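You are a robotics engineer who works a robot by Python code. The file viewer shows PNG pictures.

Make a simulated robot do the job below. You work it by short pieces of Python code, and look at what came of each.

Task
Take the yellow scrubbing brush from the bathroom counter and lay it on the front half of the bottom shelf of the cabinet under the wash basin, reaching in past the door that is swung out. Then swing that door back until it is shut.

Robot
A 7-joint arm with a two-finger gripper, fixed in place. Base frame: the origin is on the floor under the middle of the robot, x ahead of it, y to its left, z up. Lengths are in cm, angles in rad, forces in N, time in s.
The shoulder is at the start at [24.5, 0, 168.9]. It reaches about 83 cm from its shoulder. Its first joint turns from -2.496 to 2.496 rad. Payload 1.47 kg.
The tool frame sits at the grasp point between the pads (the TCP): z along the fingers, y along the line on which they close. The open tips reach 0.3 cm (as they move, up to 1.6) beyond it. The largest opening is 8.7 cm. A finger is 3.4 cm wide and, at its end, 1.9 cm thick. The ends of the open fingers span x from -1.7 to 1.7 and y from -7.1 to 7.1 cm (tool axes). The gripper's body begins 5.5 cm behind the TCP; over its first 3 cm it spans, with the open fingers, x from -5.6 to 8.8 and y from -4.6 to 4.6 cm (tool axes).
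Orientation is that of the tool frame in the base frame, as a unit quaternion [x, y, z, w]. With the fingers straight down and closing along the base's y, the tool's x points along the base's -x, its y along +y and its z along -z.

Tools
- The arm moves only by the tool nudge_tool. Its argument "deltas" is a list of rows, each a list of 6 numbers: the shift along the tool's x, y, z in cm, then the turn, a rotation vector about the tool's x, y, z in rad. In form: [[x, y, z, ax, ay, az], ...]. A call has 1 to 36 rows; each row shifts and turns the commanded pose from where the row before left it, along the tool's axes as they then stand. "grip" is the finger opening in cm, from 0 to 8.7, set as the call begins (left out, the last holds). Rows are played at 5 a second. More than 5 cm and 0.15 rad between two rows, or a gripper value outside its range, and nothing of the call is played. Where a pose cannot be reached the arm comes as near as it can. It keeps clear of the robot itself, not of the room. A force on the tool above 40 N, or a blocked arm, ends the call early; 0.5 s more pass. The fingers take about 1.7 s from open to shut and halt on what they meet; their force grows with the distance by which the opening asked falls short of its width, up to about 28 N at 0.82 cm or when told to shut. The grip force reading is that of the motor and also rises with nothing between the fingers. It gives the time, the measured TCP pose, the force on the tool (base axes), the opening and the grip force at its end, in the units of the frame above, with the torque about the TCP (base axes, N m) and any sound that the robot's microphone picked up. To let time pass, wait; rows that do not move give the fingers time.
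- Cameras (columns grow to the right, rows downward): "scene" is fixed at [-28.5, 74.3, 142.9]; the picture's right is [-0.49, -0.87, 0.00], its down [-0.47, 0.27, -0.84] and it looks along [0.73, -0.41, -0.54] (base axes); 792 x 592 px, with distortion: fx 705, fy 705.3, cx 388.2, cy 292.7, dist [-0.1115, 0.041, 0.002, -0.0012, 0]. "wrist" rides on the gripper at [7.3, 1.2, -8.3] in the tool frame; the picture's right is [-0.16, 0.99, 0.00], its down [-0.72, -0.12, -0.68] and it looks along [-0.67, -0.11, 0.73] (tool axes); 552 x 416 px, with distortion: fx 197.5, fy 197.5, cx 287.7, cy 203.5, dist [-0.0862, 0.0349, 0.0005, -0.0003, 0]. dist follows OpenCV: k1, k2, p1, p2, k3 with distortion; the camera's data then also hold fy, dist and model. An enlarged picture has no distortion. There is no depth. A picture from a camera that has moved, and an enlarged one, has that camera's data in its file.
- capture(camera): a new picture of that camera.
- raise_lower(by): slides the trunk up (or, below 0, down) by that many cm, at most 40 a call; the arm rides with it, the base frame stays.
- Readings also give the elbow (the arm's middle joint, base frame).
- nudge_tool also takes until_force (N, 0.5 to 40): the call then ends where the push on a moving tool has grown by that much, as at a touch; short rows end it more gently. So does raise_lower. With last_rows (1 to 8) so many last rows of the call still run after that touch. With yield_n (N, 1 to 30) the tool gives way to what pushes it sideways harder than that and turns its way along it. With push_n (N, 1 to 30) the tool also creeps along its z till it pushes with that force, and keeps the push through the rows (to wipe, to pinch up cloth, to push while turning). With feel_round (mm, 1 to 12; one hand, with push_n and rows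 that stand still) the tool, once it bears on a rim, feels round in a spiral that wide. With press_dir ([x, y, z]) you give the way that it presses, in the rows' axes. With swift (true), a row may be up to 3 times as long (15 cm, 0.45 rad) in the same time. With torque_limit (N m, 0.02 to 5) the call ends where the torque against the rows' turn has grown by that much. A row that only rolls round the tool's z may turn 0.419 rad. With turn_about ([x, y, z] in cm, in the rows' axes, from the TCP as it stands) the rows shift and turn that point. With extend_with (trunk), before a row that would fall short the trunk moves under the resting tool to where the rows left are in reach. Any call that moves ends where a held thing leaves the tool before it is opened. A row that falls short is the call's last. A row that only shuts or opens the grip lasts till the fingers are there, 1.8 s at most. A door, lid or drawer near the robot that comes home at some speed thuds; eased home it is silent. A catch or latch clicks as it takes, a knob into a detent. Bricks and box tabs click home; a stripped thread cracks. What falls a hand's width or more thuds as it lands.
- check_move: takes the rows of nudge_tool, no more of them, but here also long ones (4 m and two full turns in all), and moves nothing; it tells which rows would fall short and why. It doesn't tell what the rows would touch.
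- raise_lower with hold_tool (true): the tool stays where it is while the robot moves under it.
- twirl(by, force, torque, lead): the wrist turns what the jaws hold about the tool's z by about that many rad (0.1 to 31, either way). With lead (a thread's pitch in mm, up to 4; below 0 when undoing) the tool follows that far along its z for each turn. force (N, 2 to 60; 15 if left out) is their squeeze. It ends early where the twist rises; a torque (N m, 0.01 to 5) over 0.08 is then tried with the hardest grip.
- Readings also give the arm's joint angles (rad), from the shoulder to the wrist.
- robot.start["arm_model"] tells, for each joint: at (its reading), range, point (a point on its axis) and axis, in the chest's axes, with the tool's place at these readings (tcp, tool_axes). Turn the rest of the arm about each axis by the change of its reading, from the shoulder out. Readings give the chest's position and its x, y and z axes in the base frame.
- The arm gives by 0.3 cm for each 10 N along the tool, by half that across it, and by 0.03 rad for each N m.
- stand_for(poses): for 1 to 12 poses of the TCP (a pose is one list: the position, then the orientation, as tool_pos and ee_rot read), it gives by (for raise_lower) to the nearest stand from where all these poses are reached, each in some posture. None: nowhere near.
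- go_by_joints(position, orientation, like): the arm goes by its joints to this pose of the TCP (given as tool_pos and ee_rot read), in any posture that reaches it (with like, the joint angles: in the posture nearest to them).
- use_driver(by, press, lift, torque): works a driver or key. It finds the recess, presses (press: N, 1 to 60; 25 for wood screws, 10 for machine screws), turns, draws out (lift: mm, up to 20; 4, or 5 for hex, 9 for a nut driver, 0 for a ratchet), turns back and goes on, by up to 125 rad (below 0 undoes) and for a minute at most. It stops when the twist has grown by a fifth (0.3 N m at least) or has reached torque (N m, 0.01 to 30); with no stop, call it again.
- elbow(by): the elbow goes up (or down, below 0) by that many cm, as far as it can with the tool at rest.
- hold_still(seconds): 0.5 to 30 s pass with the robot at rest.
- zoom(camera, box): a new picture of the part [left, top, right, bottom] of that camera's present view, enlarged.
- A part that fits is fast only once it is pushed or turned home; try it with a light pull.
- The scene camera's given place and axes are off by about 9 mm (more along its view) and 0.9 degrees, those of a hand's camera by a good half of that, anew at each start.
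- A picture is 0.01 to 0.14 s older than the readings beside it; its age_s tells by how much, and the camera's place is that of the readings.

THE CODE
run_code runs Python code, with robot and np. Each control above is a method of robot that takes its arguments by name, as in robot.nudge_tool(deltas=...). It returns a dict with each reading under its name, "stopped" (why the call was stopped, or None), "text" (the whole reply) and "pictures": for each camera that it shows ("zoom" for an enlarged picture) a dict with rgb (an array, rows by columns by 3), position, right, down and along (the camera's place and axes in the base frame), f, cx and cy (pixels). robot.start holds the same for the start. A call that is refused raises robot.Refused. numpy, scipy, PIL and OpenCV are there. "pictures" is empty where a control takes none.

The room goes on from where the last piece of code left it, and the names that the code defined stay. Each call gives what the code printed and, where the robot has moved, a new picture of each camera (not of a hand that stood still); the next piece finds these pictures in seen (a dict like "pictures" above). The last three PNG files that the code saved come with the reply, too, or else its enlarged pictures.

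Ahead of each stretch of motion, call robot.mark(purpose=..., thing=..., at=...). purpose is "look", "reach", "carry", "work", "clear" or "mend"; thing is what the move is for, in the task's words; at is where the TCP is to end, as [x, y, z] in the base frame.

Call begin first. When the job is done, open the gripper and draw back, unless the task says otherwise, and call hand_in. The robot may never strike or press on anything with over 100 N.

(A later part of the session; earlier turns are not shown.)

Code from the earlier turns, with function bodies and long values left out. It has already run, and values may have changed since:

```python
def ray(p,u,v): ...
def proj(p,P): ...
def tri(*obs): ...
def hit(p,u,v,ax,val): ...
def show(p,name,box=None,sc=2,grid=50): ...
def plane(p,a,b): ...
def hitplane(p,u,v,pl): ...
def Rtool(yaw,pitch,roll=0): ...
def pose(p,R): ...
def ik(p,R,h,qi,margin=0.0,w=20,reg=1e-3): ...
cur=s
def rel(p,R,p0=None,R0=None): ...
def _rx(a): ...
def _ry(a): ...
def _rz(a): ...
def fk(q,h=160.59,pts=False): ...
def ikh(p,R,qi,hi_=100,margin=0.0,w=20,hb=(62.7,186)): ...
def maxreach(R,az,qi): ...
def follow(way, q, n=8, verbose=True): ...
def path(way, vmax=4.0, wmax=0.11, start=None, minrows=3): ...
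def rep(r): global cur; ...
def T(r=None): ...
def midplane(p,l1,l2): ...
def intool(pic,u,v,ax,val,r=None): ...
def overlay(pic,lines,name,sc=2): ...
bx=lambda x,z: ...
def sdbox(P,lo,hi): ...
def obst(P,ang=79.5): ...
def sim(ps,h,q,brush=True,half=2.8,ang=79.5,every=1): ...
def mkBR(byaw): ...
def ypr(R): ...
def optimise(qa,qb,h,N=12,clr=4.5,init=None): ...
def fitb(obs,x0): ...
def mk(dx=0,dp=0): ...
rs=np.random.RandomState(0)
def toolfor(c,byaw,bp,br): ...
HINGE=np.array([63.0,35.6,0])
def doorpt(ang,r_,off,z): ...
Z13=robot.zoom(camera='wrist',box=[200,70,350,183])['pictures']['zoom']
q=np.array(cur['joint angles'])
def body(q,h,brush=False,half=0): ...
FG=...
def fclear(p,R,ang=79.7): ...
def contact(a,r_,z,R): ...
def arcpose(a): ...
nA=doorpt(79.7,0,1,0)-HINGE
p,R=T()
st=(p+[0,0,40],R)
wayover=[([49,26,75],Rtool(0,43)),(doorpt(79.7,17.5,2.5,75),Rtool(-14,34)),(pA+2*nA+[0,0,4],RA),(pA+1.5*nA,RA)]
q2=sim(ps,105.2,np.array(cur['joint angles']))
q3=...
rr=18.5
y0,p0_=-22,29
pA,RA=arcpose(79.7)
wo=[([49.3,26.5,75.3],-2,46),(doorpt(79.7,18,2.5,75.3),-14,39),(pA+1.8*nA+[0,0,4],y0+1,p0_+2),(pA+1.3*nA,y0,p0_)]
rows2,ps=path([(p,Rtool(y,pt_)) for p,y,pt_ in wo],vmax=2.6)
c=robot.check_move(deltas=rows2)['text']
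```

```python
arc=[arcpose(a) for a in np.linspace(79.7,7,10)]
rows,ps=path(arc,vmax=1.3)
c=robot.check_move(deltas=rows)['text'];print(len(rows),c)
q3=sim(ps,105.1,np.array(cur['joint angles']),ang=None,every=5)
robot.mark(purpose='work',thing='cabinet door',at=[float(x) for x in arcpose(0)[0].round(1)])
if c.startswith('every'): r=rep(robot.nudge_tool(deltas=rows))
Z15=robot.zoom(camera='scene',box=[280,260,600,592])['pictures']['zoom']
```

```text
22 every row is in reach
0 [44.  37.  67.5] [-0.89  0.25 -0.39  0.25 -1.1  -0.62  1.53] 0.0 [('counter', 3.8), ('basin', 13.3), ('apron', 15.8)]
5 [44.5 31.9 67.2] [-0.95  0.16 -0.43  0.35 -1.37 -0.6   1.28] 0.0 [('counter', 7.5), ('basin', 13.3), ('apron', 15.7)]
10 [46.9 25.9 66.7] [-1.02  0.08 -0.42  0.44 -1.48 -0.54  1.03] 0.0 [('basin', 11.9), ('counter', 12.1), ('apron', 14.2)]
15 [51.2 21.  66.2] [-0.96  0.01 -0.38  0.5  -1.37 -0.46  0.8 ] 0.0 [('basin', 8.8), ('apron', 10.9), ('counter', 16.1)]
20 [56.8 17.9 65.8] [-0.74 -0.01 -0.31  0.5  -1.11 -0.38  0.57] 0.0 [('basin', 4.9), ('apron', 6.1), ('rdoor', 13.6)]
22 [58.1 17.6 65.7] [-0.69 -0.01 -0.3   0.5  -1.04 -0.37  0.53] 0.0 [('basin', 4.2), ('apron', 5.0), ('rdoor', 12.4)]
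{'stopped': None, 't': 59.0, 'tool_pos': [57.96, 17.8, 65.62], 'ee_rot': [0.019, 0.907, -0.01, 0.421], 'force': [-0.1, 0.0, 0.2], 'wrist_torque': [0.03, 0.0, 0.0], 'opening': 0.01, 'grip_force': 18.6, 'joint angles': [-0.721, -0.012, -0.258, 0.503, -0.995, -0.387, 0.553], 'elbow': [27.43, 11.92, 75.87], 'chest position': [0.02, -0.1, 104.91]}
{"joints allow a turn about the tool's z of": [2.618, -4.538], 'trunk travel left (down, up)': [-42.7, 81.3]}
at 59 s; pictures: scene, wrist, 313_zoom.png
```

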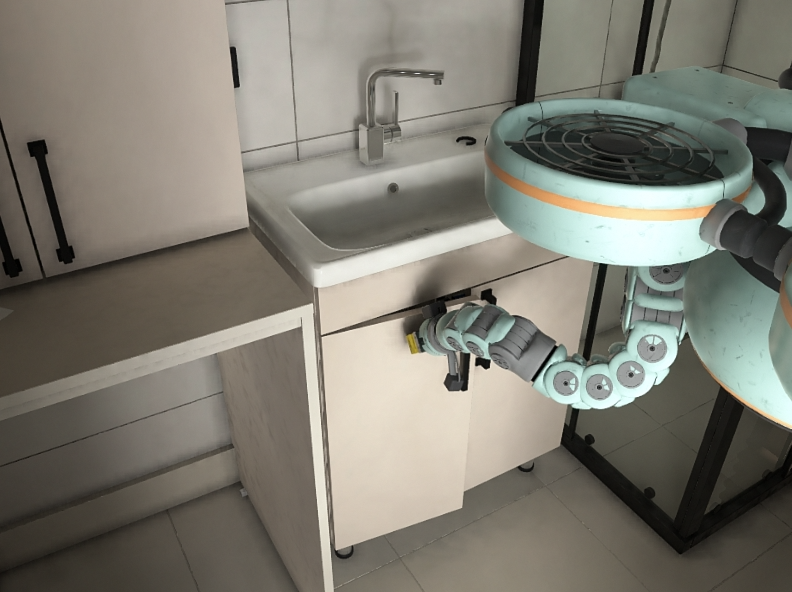

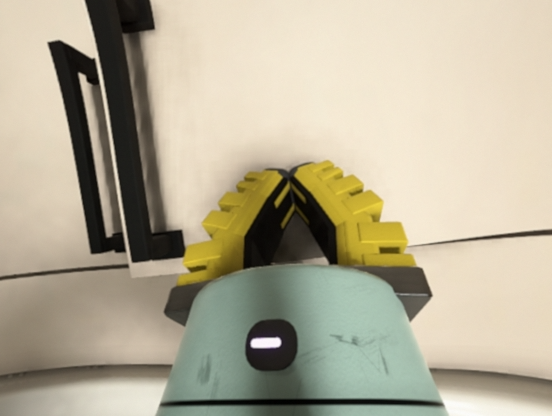

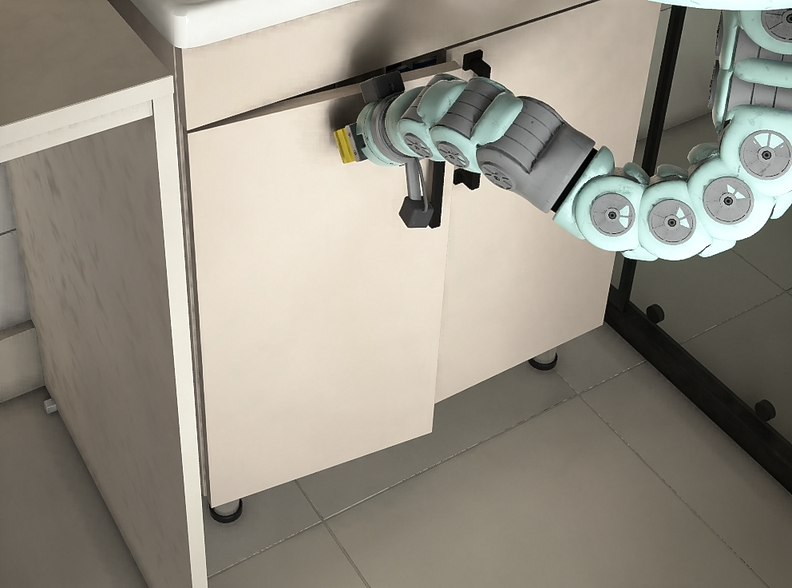

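```python
print('free corner',hit(Z15,432,432,2,11.13))
p,R=T()
d=R.inv().apply([0.3,-0.02,0])
rows=[[float(x) for x in d]+[0,0,0]]*14
c=robot.check_move(deltas=rows)['text'];print(c)
if c.startswith('every'): r=rep(robot.nudge_tool(deltas=rows,until_force=6.0));print(r['text'])
Z16=robot.zoom(camera='scene',box=[280,260,600,592])['pictures']['zoom']
```

```text
free corner [58.73  4.96 11.13]
every row is in reach
{'stopped': "stopped in row 12: the force on the tool changed by as much as was asked; the commanded pose now lies on the row's line, as far along as the tool got", 't': 61.8, 'tool_pos': [60.42, 17.76, 65.68], 'ee_rot': [0.018, 0.907, -0.009, 0.421], 'force': [-3.1, 0.7, 0.8], 'wrist_torque': [-0.01, -0.05, 0.09], 'opening': 0.01, 'grip_force': 18.1, 'joint angles': [-0.634, 0.01, -0.237, 0.483, -0.922, -0.384, 0.515], 'elbow': [29.88, 12.1, 75.88], 'chest position': [-0.03, -0.07, 104.91]}
{"joints allow a turn about the tool's z of": [2.618, -4.538], 'trunk travel left (down, up)': [-42.5, 81.5], 'heard': 'click', 'stopped in row 12': "the force on the tool changed by as much as was asked; the commanded pose now lies on the row's line, as far along as the tool got"}
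t: 61.8
tool_pos: [60.42, 17.76, 65.68]
ee_rot: [0.018, 0.907, -0.009, 0.421]
force: [-3.1, 0.7, 0.8]
wrist_torque: [-0.01, -0.05, 0.09]
opening: 0.01
grip_force: 18.1
joint angles: [-0.634, 0.01, -0.237, 0.483, -0.922, -0.384, 0.515]
elbow: [29.88, 12.1, 75.88]
joints allow a turn about the tool's z of: [2.618, -4.538]
trunk travel left (down, up): [-42.5, 81.5]
chest position: [-0.03, -0.07, 104.91]
chest axes: [[1.0, 0.0, -0.0006], [0.0, 1.0, 0.0002], [0.0006, -0.0002, 1.0]]
heard: click
stopped in row 12: the force on the tool changed by as much as was asked; the commanded pose now lies on the row's line, as far along as the tool got
at 62 s; pictures: scene, wrist, 317_zoom.png
```

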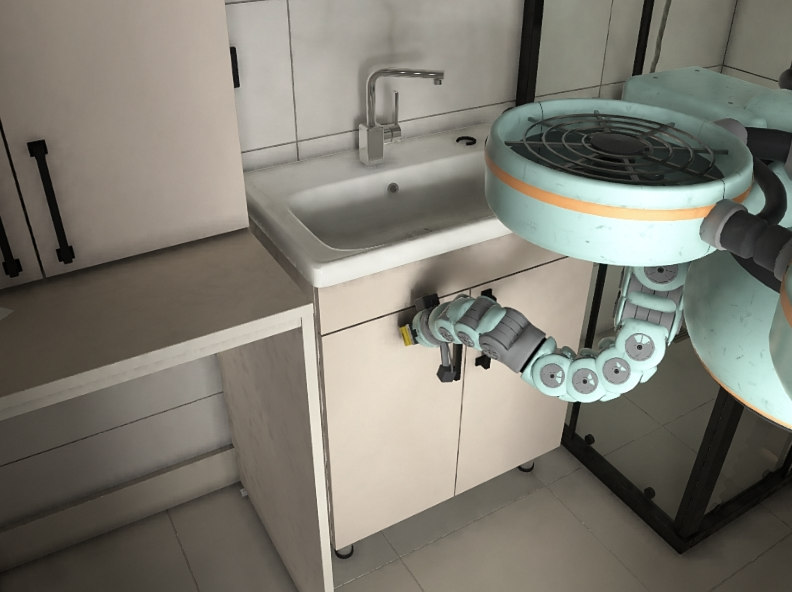

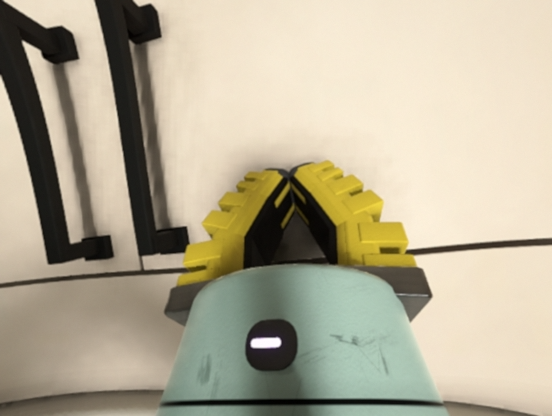

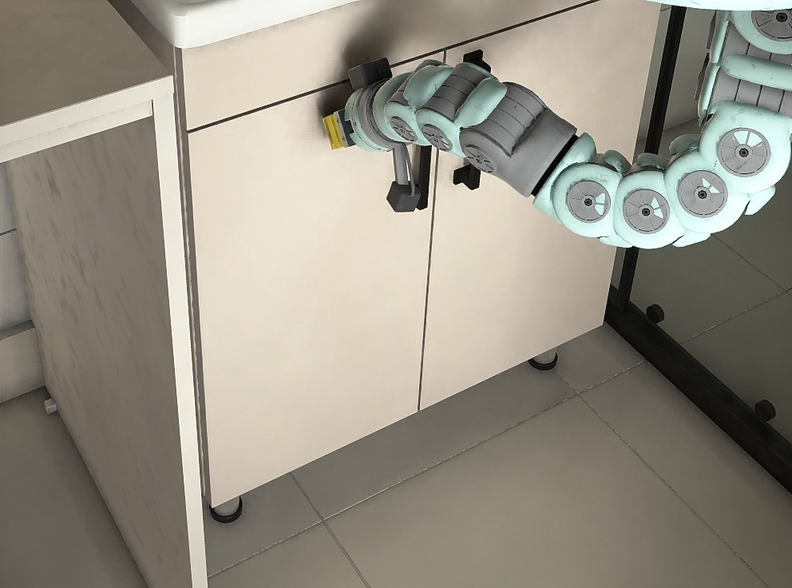

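```python
rows,ps=path([([47.5,20,66],Rtool(-2,46))],vmax=2.5)
c=robot.check_move(deltas=rows)['text'];print(len(rows),c)
robot.mark(purpose='clear',thing='cabinet door',at=[47.5,20,66])
if c.startswith('every'): r=rep(robot.nudge_tool(deltas=rows,grip=8.7))
Z17=robot.zoom(camera='scene',box=[280,260,600,592])['pictures']['zoom']
Z18=robot.zoom(camera='scene',box=[390,445,522,544])['pictures']['zoom']
```

```text
8 every row is in reach
{'stopped': None, 't': 63.9, 'tool_pos': [47.79, 19.9, 65.9], 'ee_rot': [0.019, 0.92, -0.008, 0.392], 'force': [0.4, 0.4, -0.7], 'wrist_torque': [0.03, 0.0, 0.02], 'opening': 8.74, 'grip_force': 0.1, 'joint angles': [-1.185, -0.045, -0.347, 0.557, -1.3, -0.449, 0.756], 'elbow': [20.29, 10.89, 77.25], 'chest position': [0.02, -0.09, 104.91]}
{"joints allow a turn about the tool's z of": [2.269, -4.363], 'trunk travel left (down, up)': [-42.5, 81.5]}
at 64 s; pictures: scene, wrist, 321_zoom.png, 322_zoom.png
```

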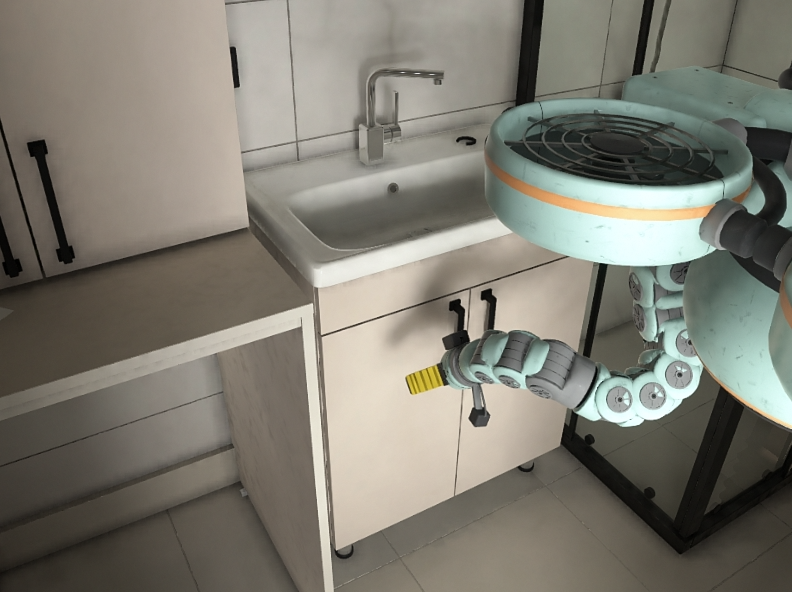

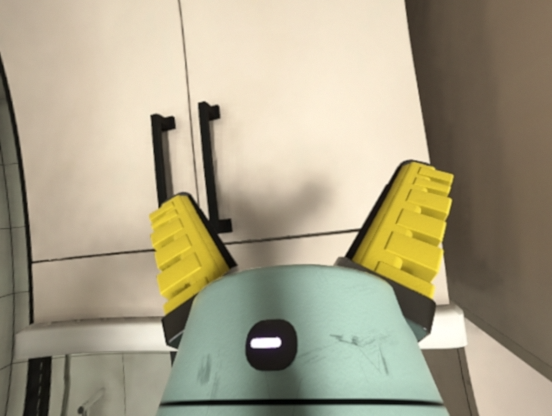

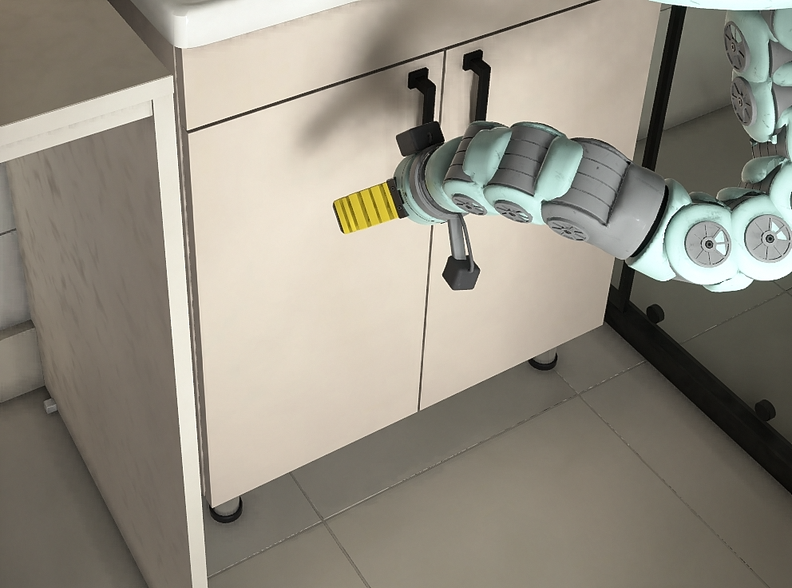

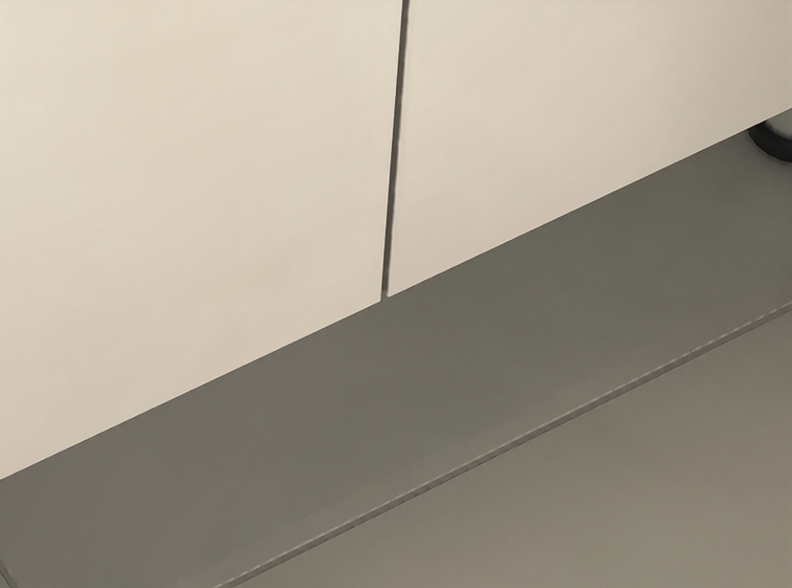

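Request:
hand_in()

```text
Handed in.
```

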